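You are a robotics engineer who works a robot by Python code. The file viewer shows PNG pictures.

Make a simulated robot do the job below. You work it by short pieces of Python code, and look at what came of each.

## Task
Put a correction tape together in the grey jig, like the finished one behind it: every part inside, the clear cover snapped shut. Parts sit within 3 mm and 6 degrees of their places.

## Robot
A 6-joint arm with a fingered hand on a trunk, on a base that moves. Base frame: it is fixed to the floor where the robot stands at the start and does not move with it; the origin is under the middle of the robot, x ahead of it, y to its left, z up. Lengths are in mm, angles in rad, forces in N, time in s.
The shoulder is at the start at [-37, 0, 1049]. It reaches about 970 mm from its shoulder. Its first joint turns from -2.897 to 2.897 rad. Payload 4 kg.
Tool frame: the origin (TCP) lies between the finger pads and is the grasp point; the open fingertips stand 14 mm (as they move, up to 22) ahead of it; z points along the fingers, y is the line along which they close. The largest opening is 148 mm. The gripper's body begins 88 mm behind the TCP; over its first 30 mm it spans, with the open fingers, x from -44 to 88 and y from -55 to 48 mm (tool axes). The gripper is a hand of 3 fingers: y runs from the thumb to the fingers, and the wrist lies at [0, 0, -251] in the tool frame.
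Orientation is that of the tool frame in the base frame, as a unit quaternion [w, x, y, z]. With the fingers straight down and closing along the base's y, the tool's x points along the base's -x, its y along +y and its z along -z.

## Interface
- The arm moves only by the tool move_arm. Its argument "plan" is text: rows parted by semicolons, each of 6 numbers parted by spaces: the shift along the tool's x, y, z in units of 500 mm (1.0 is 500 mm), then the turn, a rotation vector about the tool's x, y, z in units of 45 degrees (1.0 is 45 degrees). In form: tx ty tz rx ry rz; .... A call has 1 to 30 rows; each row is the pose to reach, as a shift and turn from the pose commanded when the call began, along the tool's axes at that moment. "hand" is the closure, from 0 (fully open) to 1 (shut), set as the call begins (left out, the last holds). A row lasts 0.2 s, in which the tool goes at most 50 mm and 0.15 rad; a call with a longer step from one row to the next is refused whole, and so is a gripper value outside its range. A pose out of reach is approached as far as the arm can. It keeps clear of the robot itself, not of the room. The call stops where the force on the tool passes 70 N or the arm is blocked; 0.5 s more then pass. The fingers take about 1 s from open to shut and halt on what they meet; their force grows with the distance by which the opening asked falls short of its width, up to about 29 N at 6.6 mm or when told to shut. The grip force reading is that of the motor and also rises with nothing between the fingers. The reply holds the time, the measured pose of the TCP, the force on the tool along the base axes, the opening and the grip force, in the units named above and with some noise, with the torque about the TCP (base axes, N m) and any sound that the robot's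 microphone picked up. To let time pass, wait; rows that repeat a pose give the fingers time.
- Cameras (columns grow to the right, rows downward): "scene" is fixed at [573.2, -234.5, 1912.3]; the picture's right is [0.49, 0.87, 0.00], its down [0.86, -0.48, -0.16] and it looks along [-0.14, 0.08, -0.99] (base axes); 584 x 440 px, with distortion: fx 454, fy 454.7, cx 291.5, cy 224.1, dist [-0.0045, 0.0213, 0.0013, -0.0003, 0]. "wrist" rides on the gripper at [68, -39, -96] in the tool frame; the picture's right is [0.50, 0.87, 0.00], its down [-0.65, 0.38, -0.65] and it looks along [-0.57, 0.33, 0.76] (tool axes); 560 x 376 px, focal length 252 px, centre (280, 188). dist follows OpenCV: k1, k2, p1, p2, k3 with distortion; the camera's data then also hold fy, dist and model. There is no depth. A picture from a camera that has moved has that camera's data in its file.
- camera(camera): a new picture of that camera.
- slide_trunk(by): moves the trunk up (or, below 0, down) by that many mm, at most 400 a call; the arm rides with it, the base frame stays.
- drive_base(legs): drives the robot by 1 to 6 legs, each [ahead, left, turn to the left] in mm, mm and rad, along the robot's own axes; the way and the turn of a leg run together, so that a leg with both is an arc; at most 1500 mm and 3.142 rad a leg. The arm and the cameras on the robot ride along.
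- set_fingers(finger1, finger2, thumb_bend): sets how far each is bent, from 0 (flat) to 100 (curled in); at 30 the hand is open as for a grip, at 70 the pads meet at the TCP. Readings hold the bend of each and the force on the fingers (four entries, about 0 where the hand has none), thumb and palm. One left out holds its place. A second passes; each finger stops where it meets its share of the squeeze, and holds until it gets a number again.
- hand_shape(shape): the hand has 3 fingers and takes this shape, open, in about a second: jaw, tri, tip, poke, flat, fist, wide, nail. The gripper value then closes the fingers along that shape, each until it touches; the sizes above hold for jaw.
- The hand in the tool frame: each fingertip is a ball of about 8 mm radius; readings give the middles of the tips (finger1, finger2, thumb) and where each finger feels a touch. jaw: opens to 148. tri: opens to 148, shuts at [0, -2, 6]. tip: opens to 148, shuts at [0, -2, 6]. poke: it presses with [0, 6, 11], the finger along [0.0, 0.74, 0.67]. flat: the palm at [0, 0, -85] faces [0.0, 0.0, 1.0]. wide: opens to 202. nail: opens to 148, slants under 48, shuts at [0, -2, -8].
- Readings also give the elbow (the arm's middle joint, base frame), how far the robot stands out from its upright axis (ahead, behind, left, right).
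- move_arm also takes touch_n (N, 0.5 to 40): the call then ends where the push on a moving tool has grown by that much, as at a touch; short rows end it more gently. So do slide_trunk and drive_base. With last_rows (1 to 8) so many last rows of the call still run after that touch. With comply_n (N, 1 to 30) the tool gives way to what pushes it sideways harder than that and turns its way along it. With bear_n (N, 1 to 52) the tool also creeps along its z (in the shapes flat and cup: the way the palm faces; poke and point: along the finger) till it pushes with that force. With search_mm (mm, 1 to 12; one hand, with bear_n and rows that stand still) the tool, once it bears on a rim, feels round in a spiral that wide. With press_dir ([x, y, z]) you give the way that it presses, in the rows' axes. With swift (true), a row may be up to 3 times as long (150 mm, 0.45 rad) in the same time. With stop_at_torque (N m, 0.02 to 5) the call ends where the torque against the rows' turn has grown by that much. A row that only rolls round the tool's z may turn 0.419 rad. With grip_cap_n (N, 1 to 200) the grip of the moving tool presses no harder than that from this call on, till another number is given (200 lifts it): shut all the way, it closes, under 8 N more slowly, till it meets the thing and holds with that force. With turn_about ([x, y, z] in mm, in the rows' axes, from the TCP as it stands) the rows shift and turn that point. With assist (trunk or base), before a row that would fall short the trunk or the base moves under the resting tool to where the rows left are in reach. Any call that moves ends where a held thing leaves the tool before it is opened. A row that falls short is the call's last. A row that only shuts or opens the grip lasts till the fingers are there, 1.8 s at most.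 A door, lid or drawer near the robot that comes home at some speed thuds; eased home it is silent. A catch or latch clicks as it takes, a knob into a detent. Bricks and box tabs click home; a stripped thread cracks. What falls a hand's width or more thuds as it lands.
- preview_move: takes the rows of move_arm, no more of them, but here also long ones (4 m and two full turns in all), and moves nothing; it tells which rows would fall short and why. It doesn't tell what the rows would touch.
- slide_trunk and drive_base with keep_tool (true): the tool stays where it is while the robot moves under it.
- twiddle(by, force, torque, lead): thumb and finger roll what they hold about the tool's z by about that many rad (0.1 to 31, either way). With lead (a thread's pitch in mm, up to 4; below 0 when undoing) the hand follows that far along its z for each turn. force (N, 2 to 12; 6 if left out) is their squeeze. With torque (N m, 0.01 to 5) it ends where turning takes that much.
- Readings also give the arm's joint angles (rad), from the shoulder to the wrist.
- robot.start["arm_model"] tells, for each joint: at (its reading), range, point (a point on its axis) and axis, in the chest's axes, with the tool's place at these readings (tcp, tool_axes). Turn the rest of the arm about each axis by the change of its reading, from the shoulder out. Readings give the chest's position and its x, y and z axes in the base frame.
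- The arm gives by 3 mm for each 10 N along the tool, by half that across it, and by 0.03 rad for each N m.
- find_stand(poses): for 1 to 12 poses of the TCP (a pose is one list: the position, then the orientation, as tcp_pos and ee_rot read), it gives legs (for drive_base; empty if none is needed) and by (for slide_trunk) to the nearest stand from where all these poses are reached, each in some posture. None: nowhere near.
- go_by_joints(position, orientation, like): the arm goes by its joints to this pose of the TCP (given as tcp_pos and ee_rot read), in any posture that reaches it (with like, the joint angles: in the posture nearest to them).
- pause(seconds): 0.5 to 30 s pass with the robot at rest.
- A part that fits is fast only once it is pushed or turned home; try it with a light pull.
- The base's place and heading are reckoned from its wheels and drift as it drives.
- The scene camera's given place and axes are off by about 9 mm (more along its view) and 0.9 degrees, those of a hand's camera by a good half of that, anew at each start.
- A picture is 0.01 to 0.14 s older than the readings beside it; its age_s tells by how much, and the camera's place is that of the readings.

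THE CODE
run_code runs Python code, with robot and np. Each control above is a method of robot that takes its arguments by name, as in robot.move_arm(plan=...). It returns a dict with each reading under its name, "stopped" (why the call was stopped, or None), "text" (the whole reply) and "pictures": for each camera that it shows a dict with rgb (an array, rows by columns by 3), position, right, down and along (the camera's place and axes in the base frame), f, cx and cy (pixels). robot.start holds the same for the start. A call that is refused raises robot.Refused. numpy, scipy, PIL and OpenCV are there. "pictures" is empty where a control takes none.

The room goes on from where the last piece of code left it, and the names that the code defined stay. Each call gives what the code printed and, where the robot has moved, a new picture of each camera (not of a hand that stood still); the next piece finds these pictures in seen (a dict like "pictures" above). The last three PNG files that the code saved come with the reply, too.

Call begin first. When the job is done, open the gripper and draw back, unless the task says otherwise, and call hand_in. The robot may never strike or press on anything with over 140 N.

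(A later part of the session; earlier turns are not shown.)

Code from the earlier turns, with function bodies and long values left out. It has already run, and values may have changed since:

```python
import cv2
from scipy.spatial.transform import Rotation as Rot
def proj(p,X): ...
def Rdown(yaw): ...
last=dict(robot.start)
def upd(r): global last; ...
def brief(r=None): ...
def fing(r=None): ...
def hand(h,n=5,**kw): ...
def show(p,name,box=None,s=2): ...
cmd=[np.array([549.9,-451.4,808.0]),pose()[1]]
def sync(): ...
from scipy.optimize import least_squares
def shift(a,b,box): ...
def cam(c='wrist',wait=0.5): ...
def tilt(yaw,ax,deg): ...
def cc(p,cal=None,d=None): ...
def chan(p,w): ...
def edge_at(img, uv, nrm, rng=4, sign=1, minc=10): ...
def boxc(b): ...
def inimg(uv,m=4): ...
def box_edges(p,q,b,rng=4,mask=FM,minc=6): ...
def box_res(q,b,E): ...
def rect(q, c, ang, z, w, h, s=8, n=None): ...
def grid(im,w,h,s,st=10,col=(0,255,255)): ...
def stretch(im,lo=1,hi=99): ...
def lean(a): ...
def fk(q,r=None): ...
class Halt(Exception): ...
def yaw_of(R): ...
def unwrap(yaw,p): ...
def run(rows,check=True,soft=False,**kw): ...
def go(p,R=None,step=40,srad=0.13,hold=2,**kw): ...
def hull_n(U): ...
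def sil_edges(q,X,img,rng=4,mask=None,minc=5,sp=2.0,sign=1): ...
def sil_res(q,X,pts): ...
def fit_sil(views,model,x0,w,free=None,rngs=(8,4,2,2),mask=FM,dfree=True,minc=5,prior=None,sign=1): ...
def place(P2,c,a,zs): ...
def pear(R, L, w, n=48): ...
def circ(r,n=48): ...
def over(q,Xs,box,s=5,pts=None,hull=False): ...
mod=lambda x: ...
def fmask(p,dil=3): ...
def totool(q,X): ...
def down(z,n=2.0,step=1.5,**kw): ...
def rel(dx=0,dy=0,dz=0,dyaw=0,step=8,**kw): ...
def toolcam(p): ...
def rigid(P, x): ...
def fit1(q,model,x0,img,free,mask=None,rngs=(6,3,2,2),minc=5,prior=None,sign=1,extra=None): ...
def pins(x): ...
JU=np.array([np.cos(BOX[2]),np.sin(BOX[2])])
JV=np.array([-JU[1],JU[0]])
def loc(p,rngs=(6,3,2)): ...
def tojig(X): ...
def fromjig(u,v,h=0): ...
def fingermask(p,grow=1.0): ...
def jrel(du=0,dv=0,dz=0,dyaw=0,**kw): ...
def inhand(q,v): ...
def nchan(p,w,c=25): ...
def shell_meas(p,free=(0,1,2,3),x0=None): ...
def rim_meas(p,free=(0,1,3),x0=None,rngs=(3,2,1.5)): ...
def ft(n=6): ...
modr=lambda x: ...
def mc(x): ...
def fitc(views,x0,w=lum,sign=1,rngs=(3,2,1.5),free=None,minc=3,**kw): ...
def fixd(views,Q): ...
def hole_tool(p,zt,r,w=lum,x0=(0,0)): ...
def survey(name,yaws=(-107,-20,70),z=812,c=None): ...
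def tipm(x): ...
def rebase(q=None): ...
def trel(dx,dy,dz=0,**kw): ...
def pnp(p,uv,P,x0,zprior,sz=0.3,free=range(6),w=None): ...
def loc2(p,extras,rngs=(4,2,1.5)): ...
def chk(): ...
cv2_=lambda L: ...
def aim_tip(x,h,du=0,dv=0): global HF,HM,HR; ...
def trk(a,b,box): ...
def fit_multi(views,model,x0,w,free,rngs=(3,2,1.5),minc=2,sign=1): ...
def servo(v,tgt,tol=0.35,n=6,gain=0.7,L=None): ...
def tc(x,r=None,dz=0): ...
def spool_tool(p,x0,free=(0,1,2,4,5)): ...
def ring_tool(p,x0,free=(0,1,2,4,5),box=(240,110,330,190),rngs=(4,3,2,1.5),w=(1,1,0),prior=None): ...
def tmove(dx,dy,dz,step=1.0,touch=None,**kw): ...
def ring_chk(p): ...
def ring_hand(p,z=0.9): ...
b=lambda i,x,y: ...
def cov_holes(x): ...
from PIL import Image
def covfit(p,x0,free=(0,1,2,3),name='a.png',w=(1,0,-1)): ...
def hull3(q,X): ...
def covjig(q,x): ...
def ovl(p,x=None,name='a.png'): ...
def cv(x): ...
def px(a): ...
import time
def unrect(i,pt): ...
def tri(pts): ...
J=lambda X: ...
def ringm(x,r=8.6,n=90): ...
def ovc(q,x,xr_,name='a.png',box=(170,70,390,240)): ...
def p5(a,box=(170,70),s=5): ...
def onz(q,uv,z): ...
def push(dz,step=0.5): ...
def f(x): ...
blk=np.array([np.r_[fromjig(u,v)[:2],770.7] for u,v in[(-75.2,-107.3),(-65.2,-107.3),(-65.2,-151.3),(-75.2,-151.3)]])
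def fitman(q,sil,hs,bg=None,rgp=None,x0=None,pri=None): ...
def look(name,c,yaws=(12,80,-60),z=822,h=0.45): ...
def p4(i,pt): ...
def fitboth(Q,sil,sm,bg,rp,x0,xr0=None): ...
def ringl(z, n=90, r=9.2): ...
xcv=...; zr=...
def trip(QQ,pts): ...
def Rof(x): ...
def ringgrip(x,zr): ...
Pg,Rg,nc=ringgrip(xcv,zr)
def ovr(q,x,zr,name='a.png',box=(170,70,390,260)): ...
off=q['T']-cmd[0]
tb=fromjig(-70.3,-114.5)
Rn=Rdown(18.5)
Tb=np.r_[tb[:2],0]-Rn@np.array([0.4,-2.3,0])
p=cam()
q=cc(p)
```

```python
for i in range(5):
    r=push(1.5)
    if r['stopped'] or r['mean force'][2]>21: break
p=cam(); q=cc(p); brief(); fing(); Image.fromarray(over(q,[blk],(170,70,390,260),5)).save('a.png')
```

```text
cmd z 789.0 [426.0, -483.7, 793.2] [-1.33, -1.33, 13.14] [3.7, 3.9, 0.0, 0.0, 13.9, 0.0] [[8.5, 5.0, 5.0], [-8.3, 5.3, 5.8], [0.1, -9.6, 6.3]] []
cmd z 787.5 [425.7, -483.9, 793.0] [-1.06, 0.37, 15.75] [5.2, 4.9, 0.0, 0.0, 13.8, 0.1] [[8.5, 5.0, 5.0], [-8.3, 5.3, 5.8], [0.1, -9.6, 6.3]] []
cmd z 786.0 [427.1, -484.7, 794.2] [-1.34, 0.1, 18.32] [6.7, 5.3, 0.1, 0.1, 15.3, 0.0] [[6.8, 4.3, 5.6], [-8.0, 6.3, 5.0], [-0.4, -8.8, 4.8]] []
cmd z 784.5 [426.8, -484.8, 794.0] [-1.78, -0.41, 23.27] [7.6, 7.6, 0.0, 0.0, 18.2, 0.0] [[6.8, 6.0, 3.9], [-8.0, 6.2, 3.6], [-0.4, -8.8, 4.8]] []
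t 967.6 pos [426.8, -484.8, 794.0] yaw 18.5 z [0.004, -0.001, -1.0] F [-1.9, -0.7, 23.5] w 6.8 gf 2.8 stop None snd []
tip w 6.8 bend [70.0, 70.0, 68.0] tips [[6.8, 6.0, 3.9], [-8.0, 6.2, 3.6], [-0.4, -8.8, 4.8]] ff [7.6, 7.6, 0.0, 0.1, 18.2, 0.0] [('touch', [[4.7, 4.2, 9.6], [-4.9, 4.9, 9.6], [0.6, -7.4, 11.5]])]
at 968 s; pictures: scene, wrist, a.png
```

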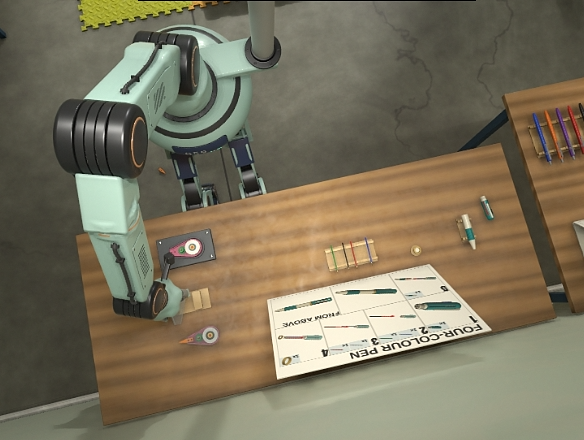

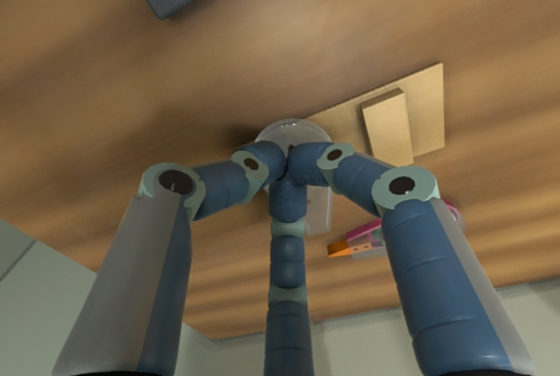

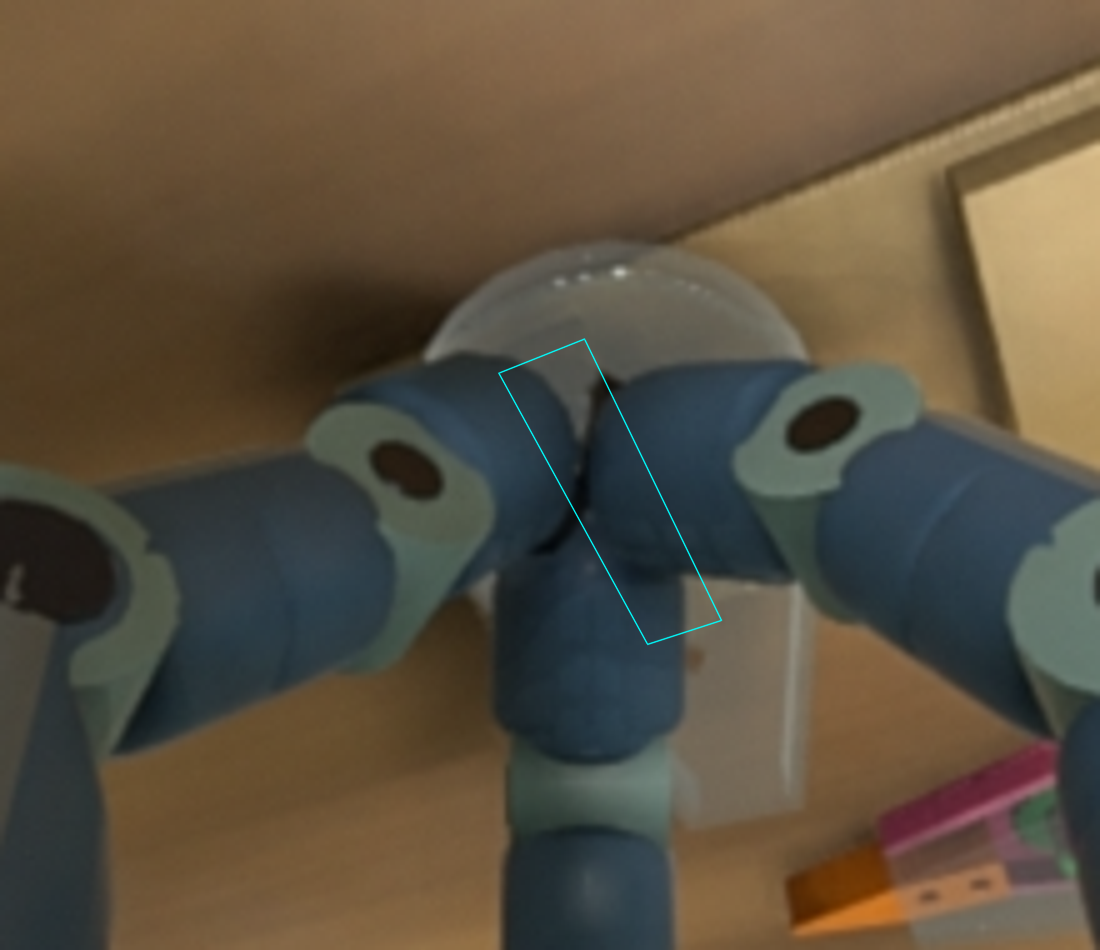

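```python
for i in range(6):
    r=push(1.5)
    if r['stopped'] or r['mean force'][2]>40 or r['tcp_pos'][2]<790.5: break
p=cam(); q=cc(p); brief(); fing(); Image.fromarray(over(q,[blk],(170,70,390,260),5)).save('a.png')
```

```text
cmd z 783.0 [426.8, -484.8, 793.9] [-2.82, -1.22, 26.09] [8.0, 8.0, 0.0, 0.1, 20.6, 0.1] [[6.8, 6.0, 3.9], [-8.0, 6.2, 3.6], [-0.4, -8.8, 4.8]] []
cmd z 781.5 [427.0, -484.8, 793.8] [-4.9, -0.38, 28.74] [8.7, 7.9, 0.0, 0.0, 23.2, 0.0] [[7.0, 4.7, 4.0], [-6.9, 5.5, 3.5], [-0.4, -8.8, 4.8]] []
cmd z 780.0 [426.8, -485.0, 793.7] [-3.8, 1.67, 31.01] [10.1, 9.2, 0.0, 0.1, 23.3, 0.0] [[7.1, 6.2, 4.1], [-6.9, 5.5, 3.5], [-0.4, -8.8, 4.8]] []
cmd z 778.5 [426.7, -485.1, 792.9] [-4.03, -0.94, 36.35] [11.1, 10.7, 0.1, 0.0, 26.1, 0.1] [[7.1, 6.2, 4.1], [-6.9, 5.5, 3.5], [-0.4, -8.8, 4.8]] []
cmd z 777.0 [426.9, -485.2, 792.8] [-5.38, 0.18, 38.56] [11.4, 10.9, 0.0, 0.0, 28.4, 0.1] [[7.1, 6.2, 4.1], [-6.9, 5.5, 3.5], [-0.4, -8.8, 4.8]] []
cmd z 775.5 [426.7, -485.3, 792.6] [-5.66, 0.68, 43.73] [13.3, 12.6, 0.0, 0.0, 30.4, 0.0] [[7.1, 6.2, 4.1], [-6.9, 5.5, 3.5], [-0.4, -8.8, 4.8]] []
t 975.9 pos [426.7, -485.3, 792.6] yaw 18.5 z [0.003, -0.002, -1.0] F [-5.8, 0.0, 44.7] w 8.5 gf 2.3 stop None snd []
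tip w 8.5 bend [70.0, 70.0, 68.0] tips [[7.1, 6.2, 4.1], [-6.9, 5.5, 3.5], [-0.4, -8.8, 4.8]] ff [13.3, 12.6, 0.1, 0.0, 30.4, 0.1] [('touch', [[3.0, 4.5, 10.2], [-4.2, 5.2, 10.2], [1.2, -9.3, 11.7]])]
at 976 s; pictures: scene, wrist, a.png
```

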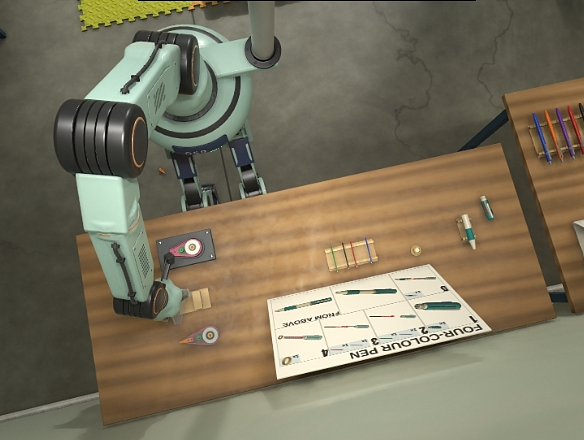

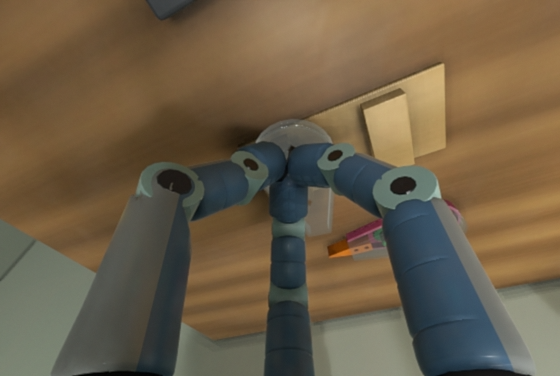

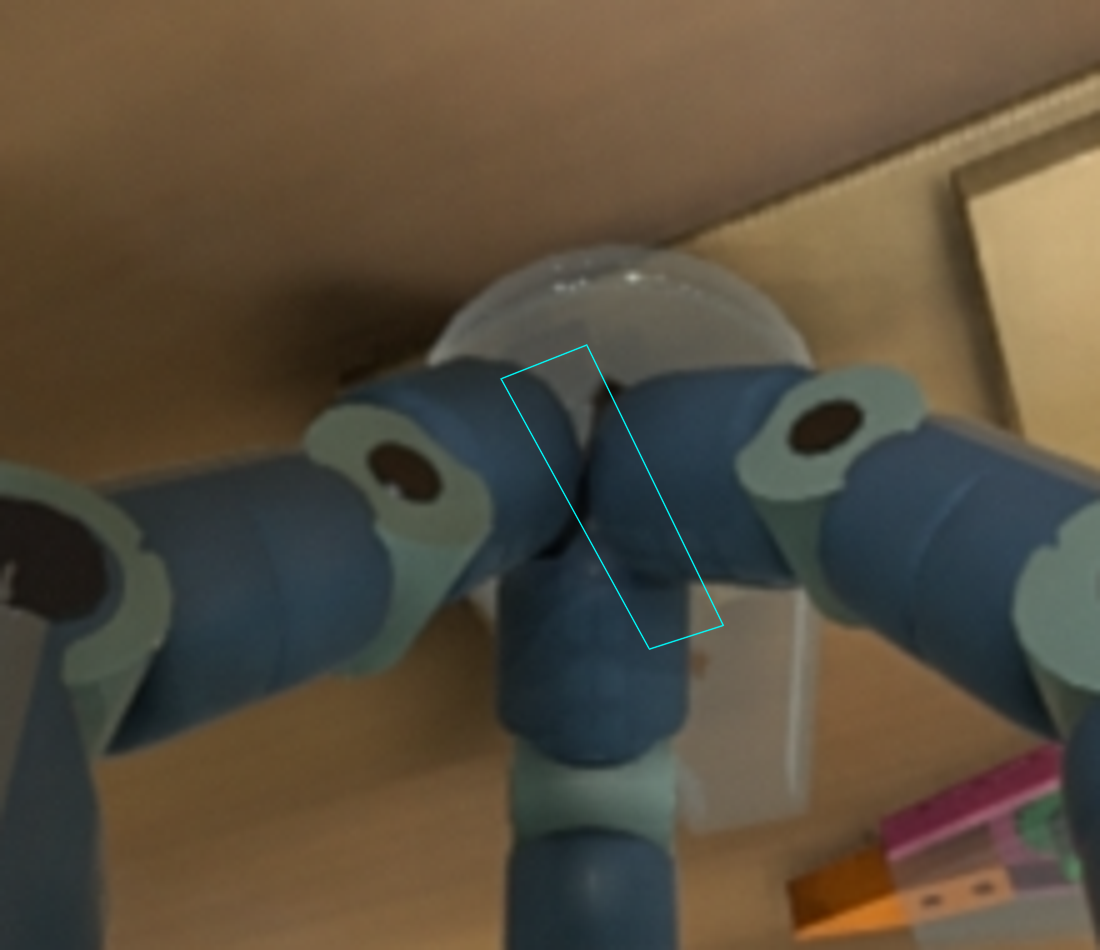

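```python
def avgcam(n=4):
    ps=[cam(wait=0.5 if i==0 else 0) for i in range(n)]
    p=dict(ps[-1]); p['rgbf']=np.mean([a['rgb'].astype(np.float32) for a in ps],0); p['rgb']=p['rgbf'].round().astype(np.uint8); p['F']=last['mean force']; return p
S=[avgcam()]
for dz in (-5,-5,-4):
    r=push(dz); S.append(avgcam())
print([s['F'] for s in S])
Image.fromarray(np.vstack([np.hstack([np.array(Image.fromarray(s['rgb'][50:270,220:470]).resize((1000,880),Image.BICUBIC)) for s in ss]) for ss in (S[:2],S[2:])])).save('a.png')
```

```text
cmd z 780.5 [426.9, -485.2, 792.7] [-4.71, -0.59, 31.21] [9.8, 9.5, 0.0, 0.0, 24.7, 0.0] [[7.1, 6.2, 4.1], [-6.9, 5.5, 3.5], [-0.4, -8.8, 4.8]] []
cmd z 785.5 [427.2, -485.1, 793.1] [-3.41, -0.36, 18.77] [6.7, 6.4, 0.0, 0.0, 19.2, 0.0] [[6.7, 4.9, 3.9], [-6.9, 5.5, 3.5], [-0.4, -8.8, 4.8]] []
cmd z 789.5 [424.5, -484.2, 793.8] [0.0, -0.17, 8.56] [4.7, 4.5, 0.0, 0.0, 10.7, 0.0] [[7.2, 6.2, 4.3], [-6.4, 5.6, 5.6], [-0.4, -8.8, 4.8]] []
[[-5.63, 0.81, 44.28], [-4.39, -0.31, 31.11], [-3.36, -0.58, 18.54], [-0.3, 0.12, 8.71]]
at 986 s; pictures: scene, wrist, a.png
```

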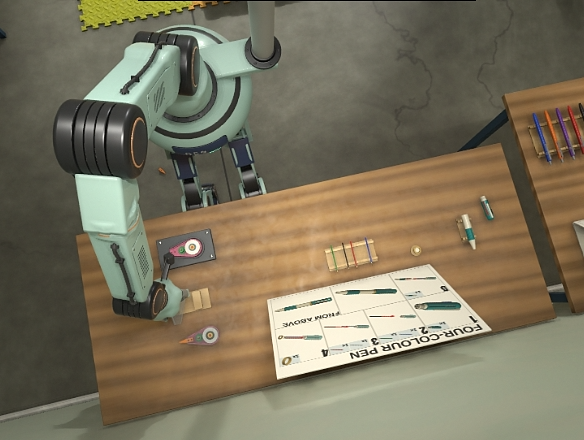

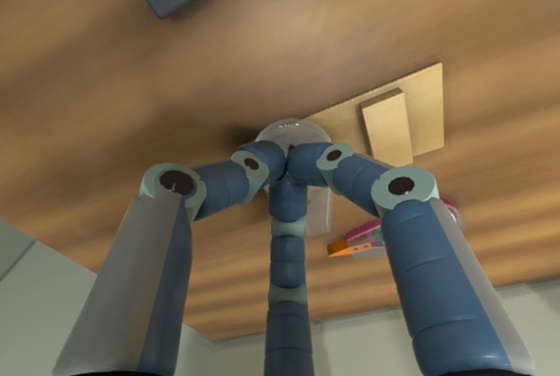

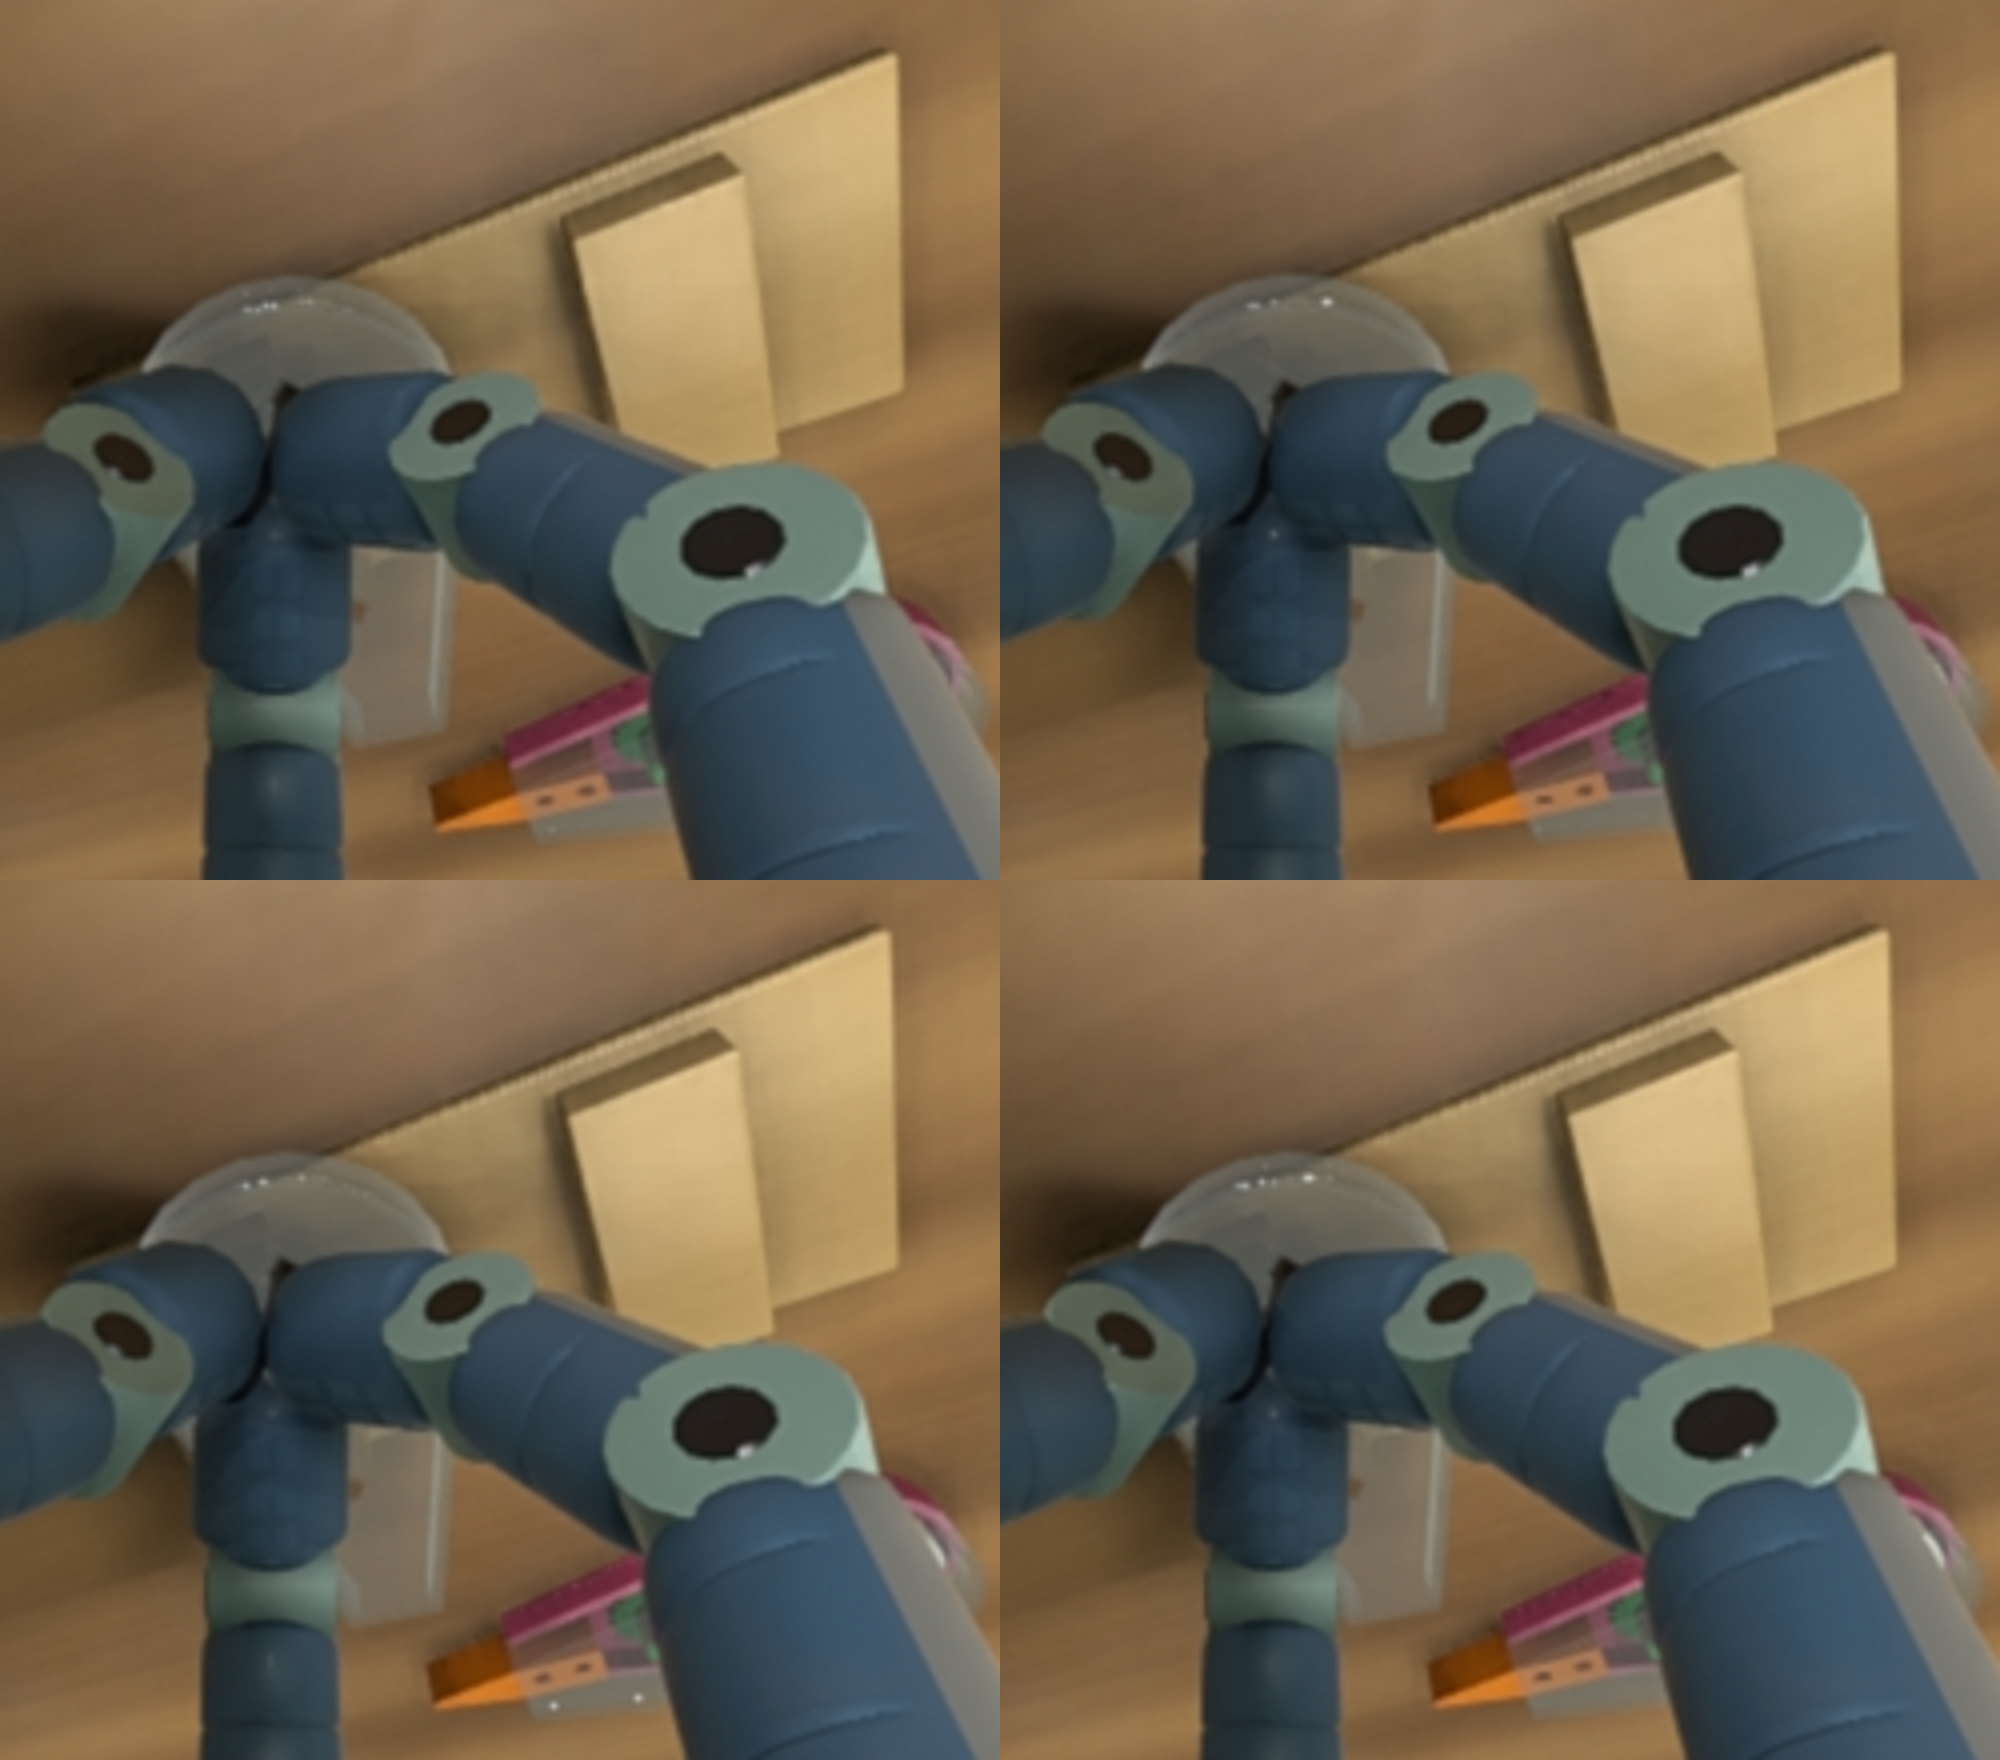

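```python
from scipy.ndimage import map_coordinates
def gray(s): return cv2.GaussianBlur(s['rgbf'],(0,0),0.8)
ref=S[3]; q0=cc(ref); I0=gray(ref)
fm=cv2.dilate(fingermask(ref,1.25)|fmask(ref,2),np.ones((7,7),np.uint8))
yy,xx=np.mgrid[4:300,4:556]; uv=np.c_[xx.ravel(),yy.ravel()].astype(float)
def jz(X): 
    d=X[:,:2]-np.array(fromjig(0,0)[:2]); return np.c_[d@JU[:2],d@JV[:2]]
Z0=np.full(len(uv),759.6)
a=jz(onz(q0,uv,764)); Z0[(a[:,0]>-98)&(a[:,0]<16)&(a[:,1]>-157)&(a[:,1]<-104)]=764
a=jz(onz(q0,uv,771)); Z0[(a[:,0]>-26.5)&(a[:,0]<-4)&(a[:,1]>-153.5)&(a[:,1]<-107)]=771
a=jz(onz(q0,uv,768)); Z0[(a[:,0]>-100)&(a[:,0]<20)&(a[:,1]>-260)&(a[:,1]<-195)]=768; Z0[(a[:,1]>-45)]=768
d=q0['along']+np.outer((uv[:,0]-q0['cx'])/q0['f'],q0['right'])+np.outer((uv[:,1]-q0['cy'])/q0['f'],q0['down'])
X0=q0['position']+d*((Z0-q0['position'][2])/d[:,2])[:,None]
gm=np.hypot(cv2.Sobel(I0.mean(2),cv2.CV_32F,1,0),cv2.Sobel(I0.mean(2),cv2.CV_32F,0,1))[4:300,4:556].ravel()
incov=(uv[:,0]>225)&(uv[:,0]<342)&(uv[:,1]>108)&(uv[:,1]<240)&~((uv[:,0]>324)&(uv[:,1]>237))
ok=(fm[4:300,4:556].ravel()==0)&(gm>14)&~incov&(uv[:,1]<258)&~((uv[:,0]>365)&(uv[:,1]>165))&~((uv[:,0]<225)&(uv[:,1]>110))
Xs=X0[ok]; V0=I0[uv[ok,1].astype(int),uv[ok,0].astype(int)]; print(ok.sum())
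def mv(q,d):
    Rm=Rot.from_rotvec(d[3:]).as_matrix(); return dict(q,position=q['position']+d[:3],right=Rm@q['right'],down=Rm@q['down'],along=Rm@q['along'])
def samp(I,U): return np.stack([map_coordinates(I[...,k],[U[:,1],U[:,0]],order=1,mode='nearest') for k in range(3)],1)
# cover edge pixels
gc=np.hypot(cv2.Sobel(I0[...,2],cv2.CV_32F,1,0),cv2.Sobel(I0[...,2],cv2.CV_32F,0,1))
def covpts(poly,z):
    m=np.zeros((376,560),np.uint8); cv2.fillPoly(m,[np.round(np.array(poly)/4+[220,50]).astype(np.int32)],1); y,x=np.nonzero(m); U=np.c_[x,y].astype(float); return onz(q0,U,z),I0[y,x]
regs={'arcL':([(135,350),(215,275),(235,290),(160,355)],772.5),'arcR':([(375,290),(440,335),(445,355),(420,350),(362,302)],772.5),'hole':([(352,595),(372,595),(372,620),(352,620)],779),'nose':([(360,715),(425,670),(455,670),(455,740),(360,755)],779),'ring':([(268,372),(305,372),(290,395),(268,400)],782)}
for s in S[:3]:
    I=gray(s)
    r=least_squares(lambda d:(samp(I,proj(mv(q0,d[:6]),Xs))*d[6]-V0).ravel(),np.r_[np.zeros(6),1],x_scale=[1,1,1,.01,.01,.01,1],diff_step=None,loss='soft_l1',f_scale=2,jac=lambda d:np.stack([((samp(I,proj(mv(q0,(d+e)[:6]),Xs))*(d+e)[6])-(samp(I,proj(mv(q0,(d-e)[:6]),Xs))*(d-e)[6])).ravel()/(2*e.sum()) for e in np.diag([.05,.05,.05,3e-4,3e-4,3e-4,.01])],1))
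    q1=mv(q0,r.x[:6]); print('F',s['F'][2],'cam',r.x[:3],np.degrees(r.x[3:6]),'rms',np.std(r.fun).round(2))
    for n,(poly,z) in regs.items():
        Xc,Vc=covpts(poly,z); U=proj(q1,Xc)
        ff=lambda e:(samp(I,U+e[:2])*r.x[6]+e[2]-Vc).ravel()
        e=least_squares(ff,[0.01,0.01,0.0],diff_step=None,jac=lambda e:np.stack([(ff(e+h)-ff(e-h))/(2*h.sum()) for h in np.diag([.1,.1,1])],1)).x
        c=Xc.mean(0); print('   ',n,'px shift',e[:2].round(2),' px per mm down',(proj(q1,c-[0,0,1])-proj(q1,c))[0])
```

```text
5849
F 44.28 cam [-0.31  0.14 -1.18] [-0.2  -0.02  0.03] rms 2.01
    arcL px shift [-0.06  0.05]  px per mm down [ 0.06 -0.96]
    arcR px shift [ 0.08 -0.02]  px per mm down [-0.26 -0.96]
    hole px shift [ 0.17 -0.39]  px per mm down [-0.17 -1.16]
    nose px shift [ 0.42 -0.53]  px per mm down [-0.21 -1.17]
    ring px shift [-0.24 -0.12]  px per mm down [-0.08 -1.09]
F 31.11 cam [-0.01  0.11 -0.88] [-0.14  0.03  0.02] rms 1.83
    arcL px shift [-0.18  0.16]  px per mm down [ 0.06 -0.95]
    arcR px shift [-0.1  -0.11]  px per mm down [-0.26 -0.95]
    hole px shift [ 0.08 -0.13]  px per mm down [-0.17 -1.16]
    nose px shift [ 0.45 -0.23]  px per mm down [-0.2  -1.16]
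    ring px shift [-0.32 -0.09]  px per mm down [-0.08 -1.09]
F 18.54 cam [ 0.43  0.19 -0.34] [-0.1  0.1  0. ] rms 1.19
    arcL px shift [ 0.24 -0.02]  px per mm down [ 0.07 -0.94]
    arcR px shift [0.05 0.02]  px per mm down [-0.25 -0.95]
    hole px shift [0.15 0.1 ]  px per mm down [-0.16 -1.15]
    nose px shift [0.5  0.15]  px per mm down [-0.2  -1.16]
    ring px shift [ 0.01 -0.04]  px per mm down [-0.08 -1.08]
at 986 s; pictures: none, as the robot has not moved
```

```python
for i in range(8):
    r=push(3.0 if i<5 else 1.2)
    if r['stopped'] or r['mean force'][2]>50 or r['tcp_pos'][2]<790: break
S2=[avgcam()]
for i in range(2):
    r=upd(robot.pause(seconds=30)); print(r['tcp_pos'],r['mean force'],r['stopped'])
S2.append(avgcam())
d=np.abs(S2[1]['rgbf']-S2[0]['rgbf']).mean(2); print('diff',d[110:240,240:340].mean(),d[20:80,380:450].mean())
Image.fromarray(np.hstack([np.array(Image.fromarray(s['rgb'][90:270,220:400]).resize((900,900),Image.BICUBIC)) for s in S2])).save('a.png')
```

```text
cmd z 786.5 [424.6, -484.0, 793.7] [-1.76, -1.42, 15.87] [5.8, 5.9, 0.0, 0.1, 15.8, 0.1] [[6.6, 6.1, 3.6], [-7.0, 5.4, 4.4], [-0.4, -8.8, 4.8]] []
cmd z 783.5 [424.4, -484.3, 793.4] [-1.63, 0.54, 25.5] [9.5, 8.7, 0.0, 0.1, 19.5, 0.1] [[6.6, 6.1, 3.6], [-7.0, 5.4, 4.4], [-0.4, -8.8, 4.8]] []
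cmd z 780.5 [424.3, -484.3, 793.3] [-2.06, 0.46, 30.96] [10.6, 10.1, 0.0, 0.0, 22.3, 0.1] [[6.6, 6.1, 3.6], [-7.0, 5.4, 4.4], [-0.4, -8.8, 4.8]] []
cmd z 777.5 [426.7, -485.0, 793.1] [-3.57, -0.97, 38.61] [12.1, 11.4, 0.0, 0.0, 27.5, 0.0] [[6.6, 6.1, 3.6], [-7.0, 5.4, 4.4], [-0.4, -8.8, 4.8]] []
cmd z 774.5 [426.4, -485.1, 792.7] [-4.65, -0.03, 46.33] [14.6, 14.6, 0.1, 0.0, 30.8, 0.1] [[5.9, 6.1, 4.4], [-7.0, 5.4, 4.4], [-0.8, -8.4, 3.8]] []
cmd z 773.3 [426.5, -485.2, 792.7] [-5.63, 0.61, 48.7] [15.2, 14.4, 0.0, 0.1, 33.0, 0.0] [[5.9, 6.1, 4.4], [-7.0, 5.4, 4.4], [-0.8, -8.4, 3.8]] []
cmd z 772.1 [426.4, -485.1, 792.6] [-4.96, -0.29, 51.34] [16.4, 15.3, 0.1, 0.0, 33.8, 0.1] [[5.9, 6.1, 4.4], [-7.0, 5.4, 4.4], [-0.8, -8.4, 3.8]] []
[426.4, -485.1, 792.6] [-5.01, 0.03, 51.0] None
[426.4, -485.1, 792.6] [-4.99, -0.07, 50.91] None
diff 2.2394807 3.2271228
at 1059 s; pictures: scene, wrist, a.png
```

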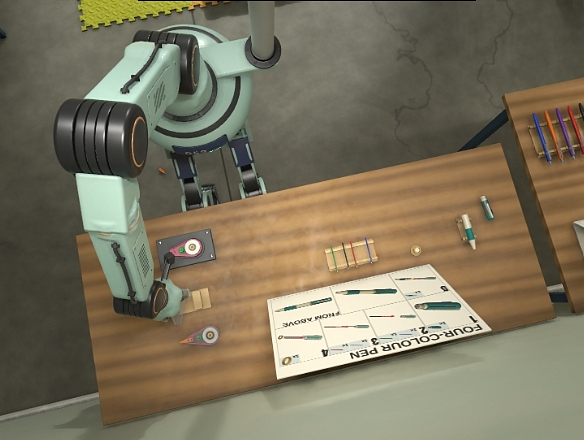

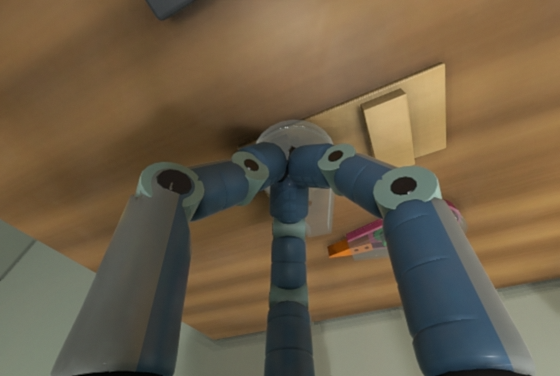

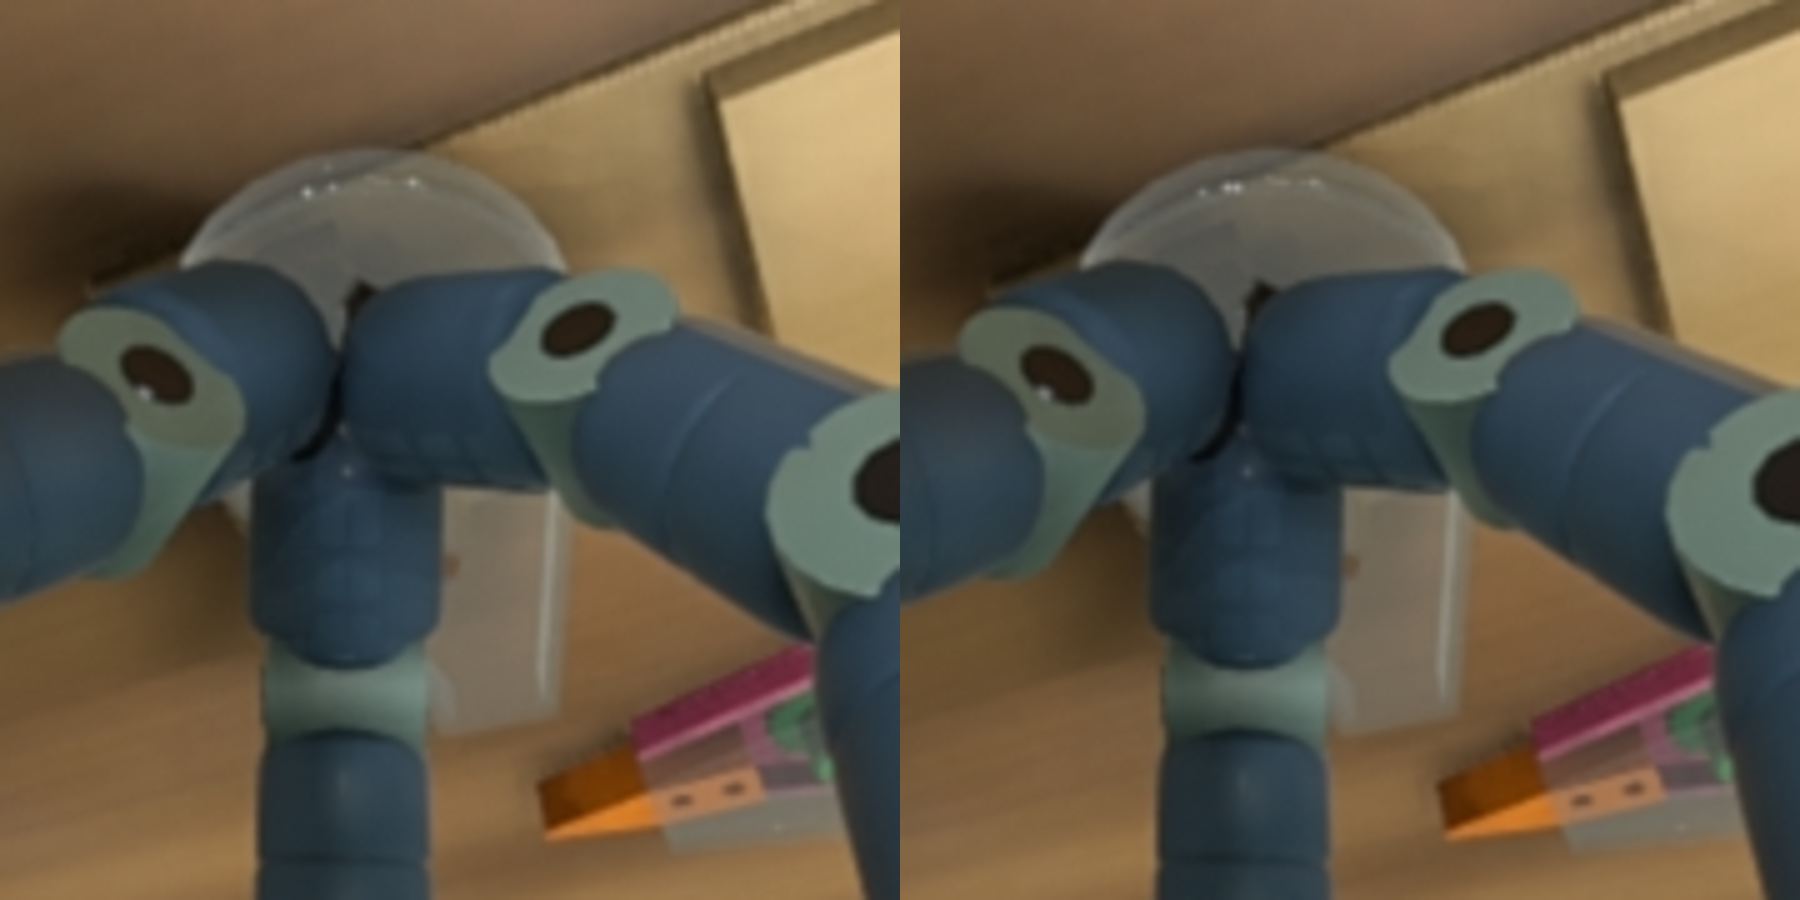

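```python
for dz in (-8,-8,-4,-3): r=push(dz,step=1.0)
sync(); rel(dz=14,step=1.5); fing()
cfree=fromjig(-150,-120)
go([cfree[0],cfree[1],808],18.5,step=5); 
B0=avgcam(); brief(); fing(); print(last['joint angles'],last.get("joints allow a turn about the tool's z of"))
show(B0,'a.png',(170,70,390,260),5)
```

```text
cmd z 780.1 [426.7, -485.1, 792.9] [-3.09, -1.51, 30.66] [11.2, 10.7, 0.0, 0.1, 24.5, 0.1] [[5.9, 6.1, 4.4], [-7.0, 5.4, 4.4], [-0.1, -9.0, 5.0]] []
cmd z 788.1 [427.0, -484.0, 793.6] [-1.76, -1.2, 12.71] [5.3, 5.5, 0.0, 0.1, 15.8, 0.0] [[6.3, 6.0, 3.7], [-7.0, 5.4, 4.4], [-0.1, -9.0, 5.0]] []
cmd z 792.1 [426.9, -484.0, 794.0] [0.43, -0.12, 3.4] [3.4, 3.3, 0.0, 0.0, 4.4, 0.0] [[7.5, 6.1, 5.2], [-6.7, 5.7, 5.5], [-0.4, -10.5, 6.0]] []
cmd z 795.1 [427.4, -485.5, 794.8] [0.32, 0.0, 0.02] [2.0, 1.8, 0.1, 0.0, 2.9, 0.0] [[7.5, 6.1, 5.2], [-8.1, 6.0, 5.4], [-0.4, -10.5, 6.0]] []
tip w 5.5 bend [70.0, 70.0, 69.0] tips [[7.5, 6.1, 5.2], [-8.1, 6.0, 5.4], [-0.4, -10.5, 6.0]] ff [2.0, 1.7, 0.0, 0.1, 2.7, 0.0] [('touch', [[4.9, 1.2, 5.5], [-4.5, 0.8, 4.6], [0.0, -4.3, 4.6]])]
t 1072.8 pos [406.0, -559.8, 809.7] yaw 18.6 z [-0.002, -0.003, -1.0] F [0.3, 0.0, 0.0] w 5.5 gf 2.5 stop None snd []
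tip w 5.5 bend [70.0, 70.0, 69.0] tips [[7.5, 6.1, 5.2], [-7.0, 5.8, 4.3], [0.1, -9.1, 6.0]] ff [1.8, 1.8, 0.1, 0.0, 2.9, 0.0] [('touch', [[5.0, 0.3, 4.2], [-5.0, 2.2, 5.1], [0.1, -4.5, 5.5]])]
[0.45, 0.529, 0.0, 1.806, 0.122, 0.644, -1.157] None
at 1073 s; pictures: scene, wrist, a.png
```

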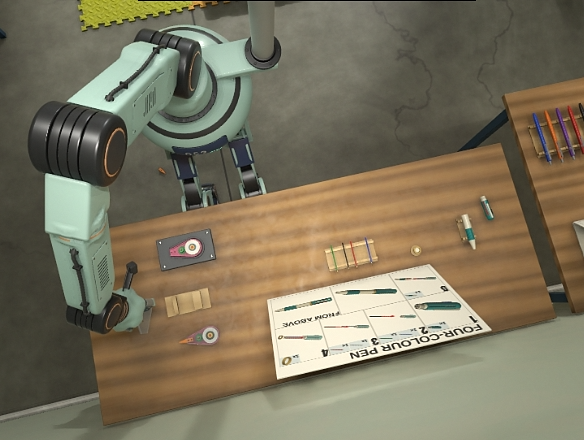

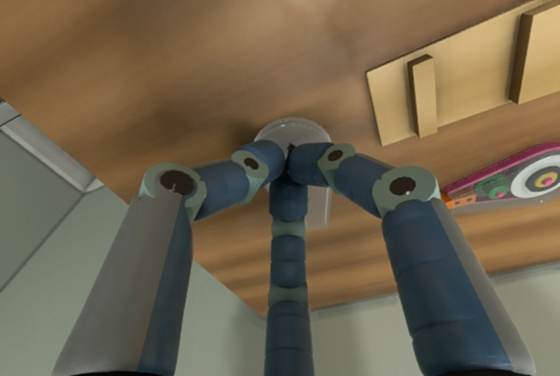

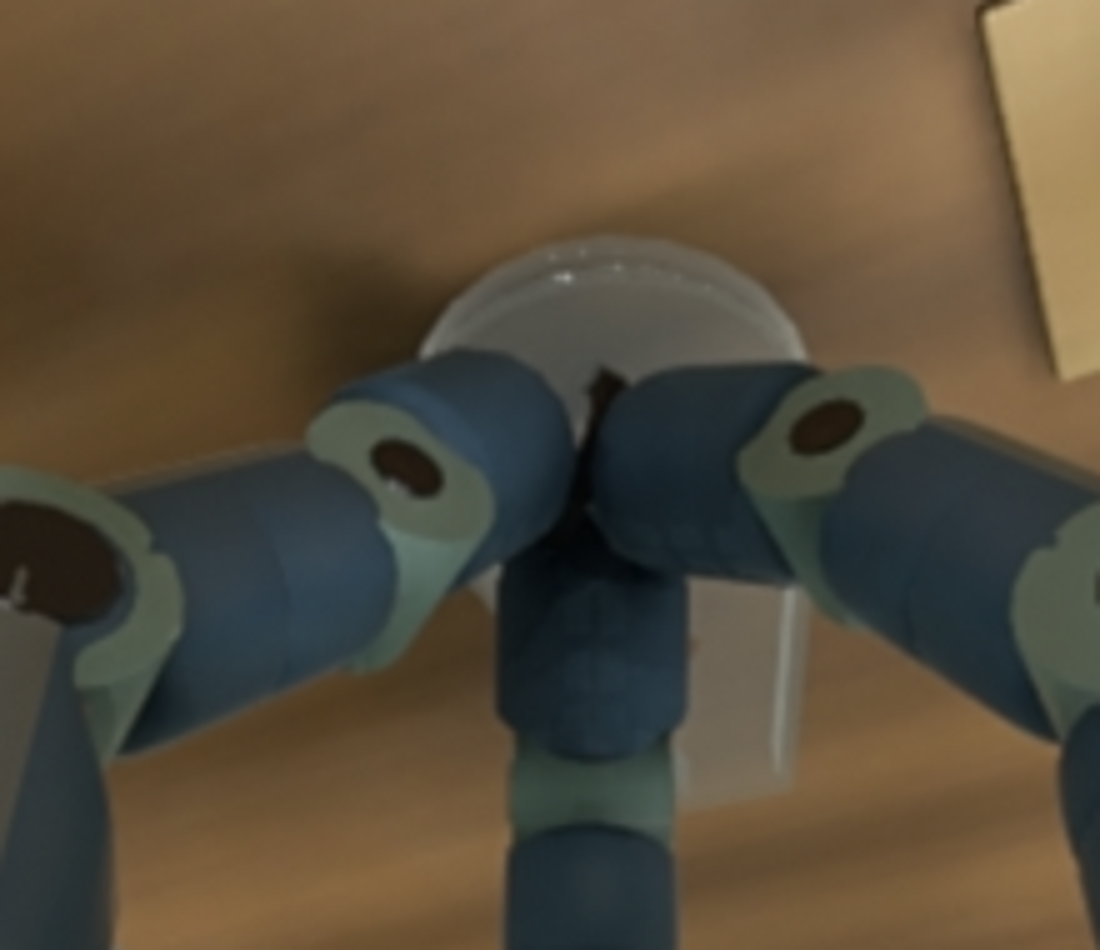

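```python
seq=[1,2,3,4,5,4,3,2,1,0]*3
plan=';'.join('0 0 0 0 0 %.4f'%(0.53*k) for k in seq)
print(robot.preview_move(plan=';'.join('0 0 0 0 0 %.4f'%(0.53*k) for k in seq[:10]))['text'][:200])
t0=time.time(); ts=last['time_s']
r=upd(robot.move_arm(plan=plan)); print(time.time()-t0,r['time_s']-ts,r['stopped']); fing()
B1=avgcam()
Image.fromarray(np.hstack([np.array(Image.fromarray(s['rgb'][90:270,220:400]).resize((900,900),Image.BICUBIC)) for s in (B0,B1)])).save('a.png')
```

```text
every row is in reach
fingertips at the last pose, as now bent (base frame): [[410.0, -553.0, 804.0], [414.0, -566.0, 804.0], [398.0, -564.0, 803.0]]
5.956902742385864 6.7000000000000455 None
tip w 4.6 bend [70.0, 70.0, 69.0] tips [[7.5, 6.1, 5.2], [-7.0, 5.8, 4.3], [0.2, -10.1, 6.6]] ff [2.2, 1.8, 0.1, 0.0, 3.0, 0.1] [('touch', [[4.6, 0.3, 5.4], [-4.6, 1.8, 5.4], [0.7, -3.8, 5.7]])]
at 1080 s; pictures: scene, wrist, a.png
```

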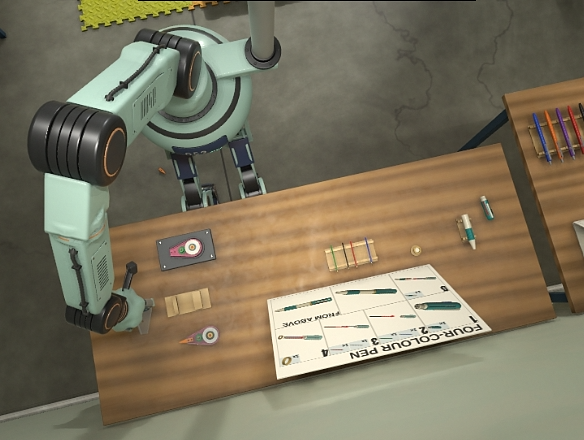

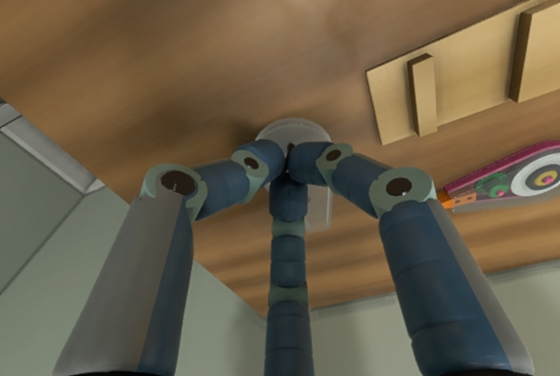

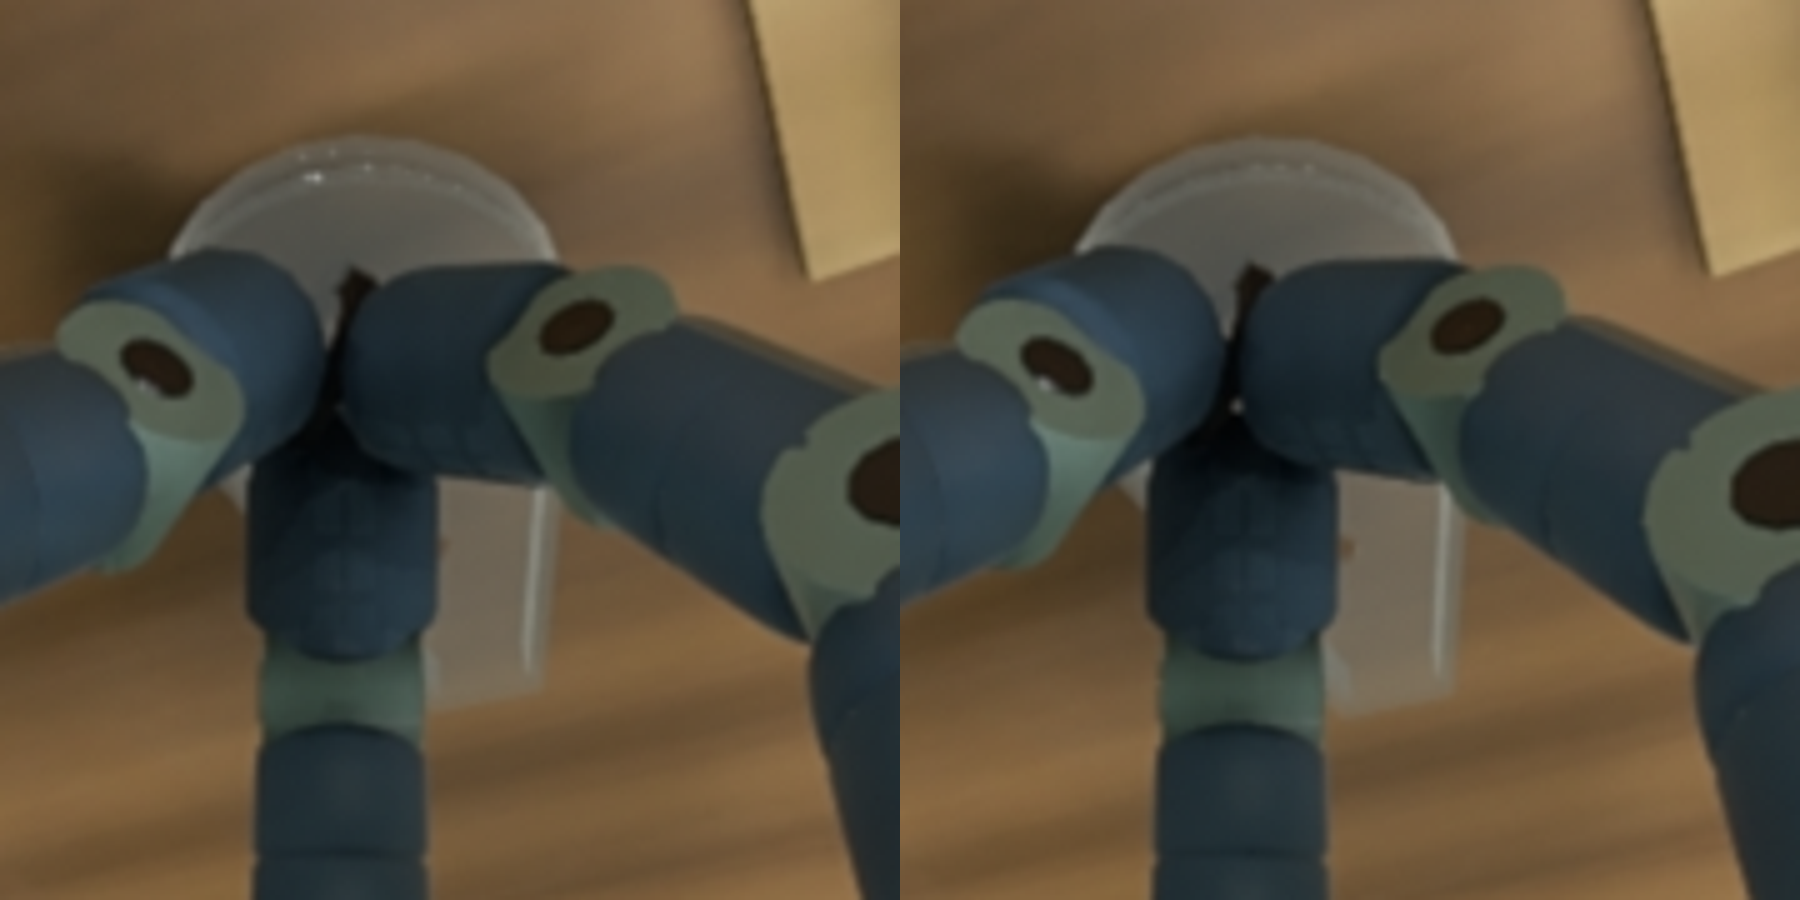

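```python
for i in range(12):
    r=upd(robot.move_arm(plan=plan))
    if r['stopped']: print(r['text']); break
fing(); B2=avgcam()
Image.fromarray(np.hstack([np.array(Image.fromarray(s['rgb'][90:270,220:400]).resize((900,900),Image.BICUBIC)) for s in (B1,B2)])).save('a.png')
```

```text
tip w 4.7 bend [70.0, 70.0, 69.0] tips [[7.2, 5.0, 5.0], [-6.9, 4.4, 5.6], [0.3, -9.9, 6.1]] ff [1.4, 0.0, 0.1, 0.2, 2.1, 0.0] [('touch', [[4.4, 0.9, 4.5], None, [0.2, -5.3, 6.1]])]
at 1158 s; pictures: scene, wrist, a.png
```

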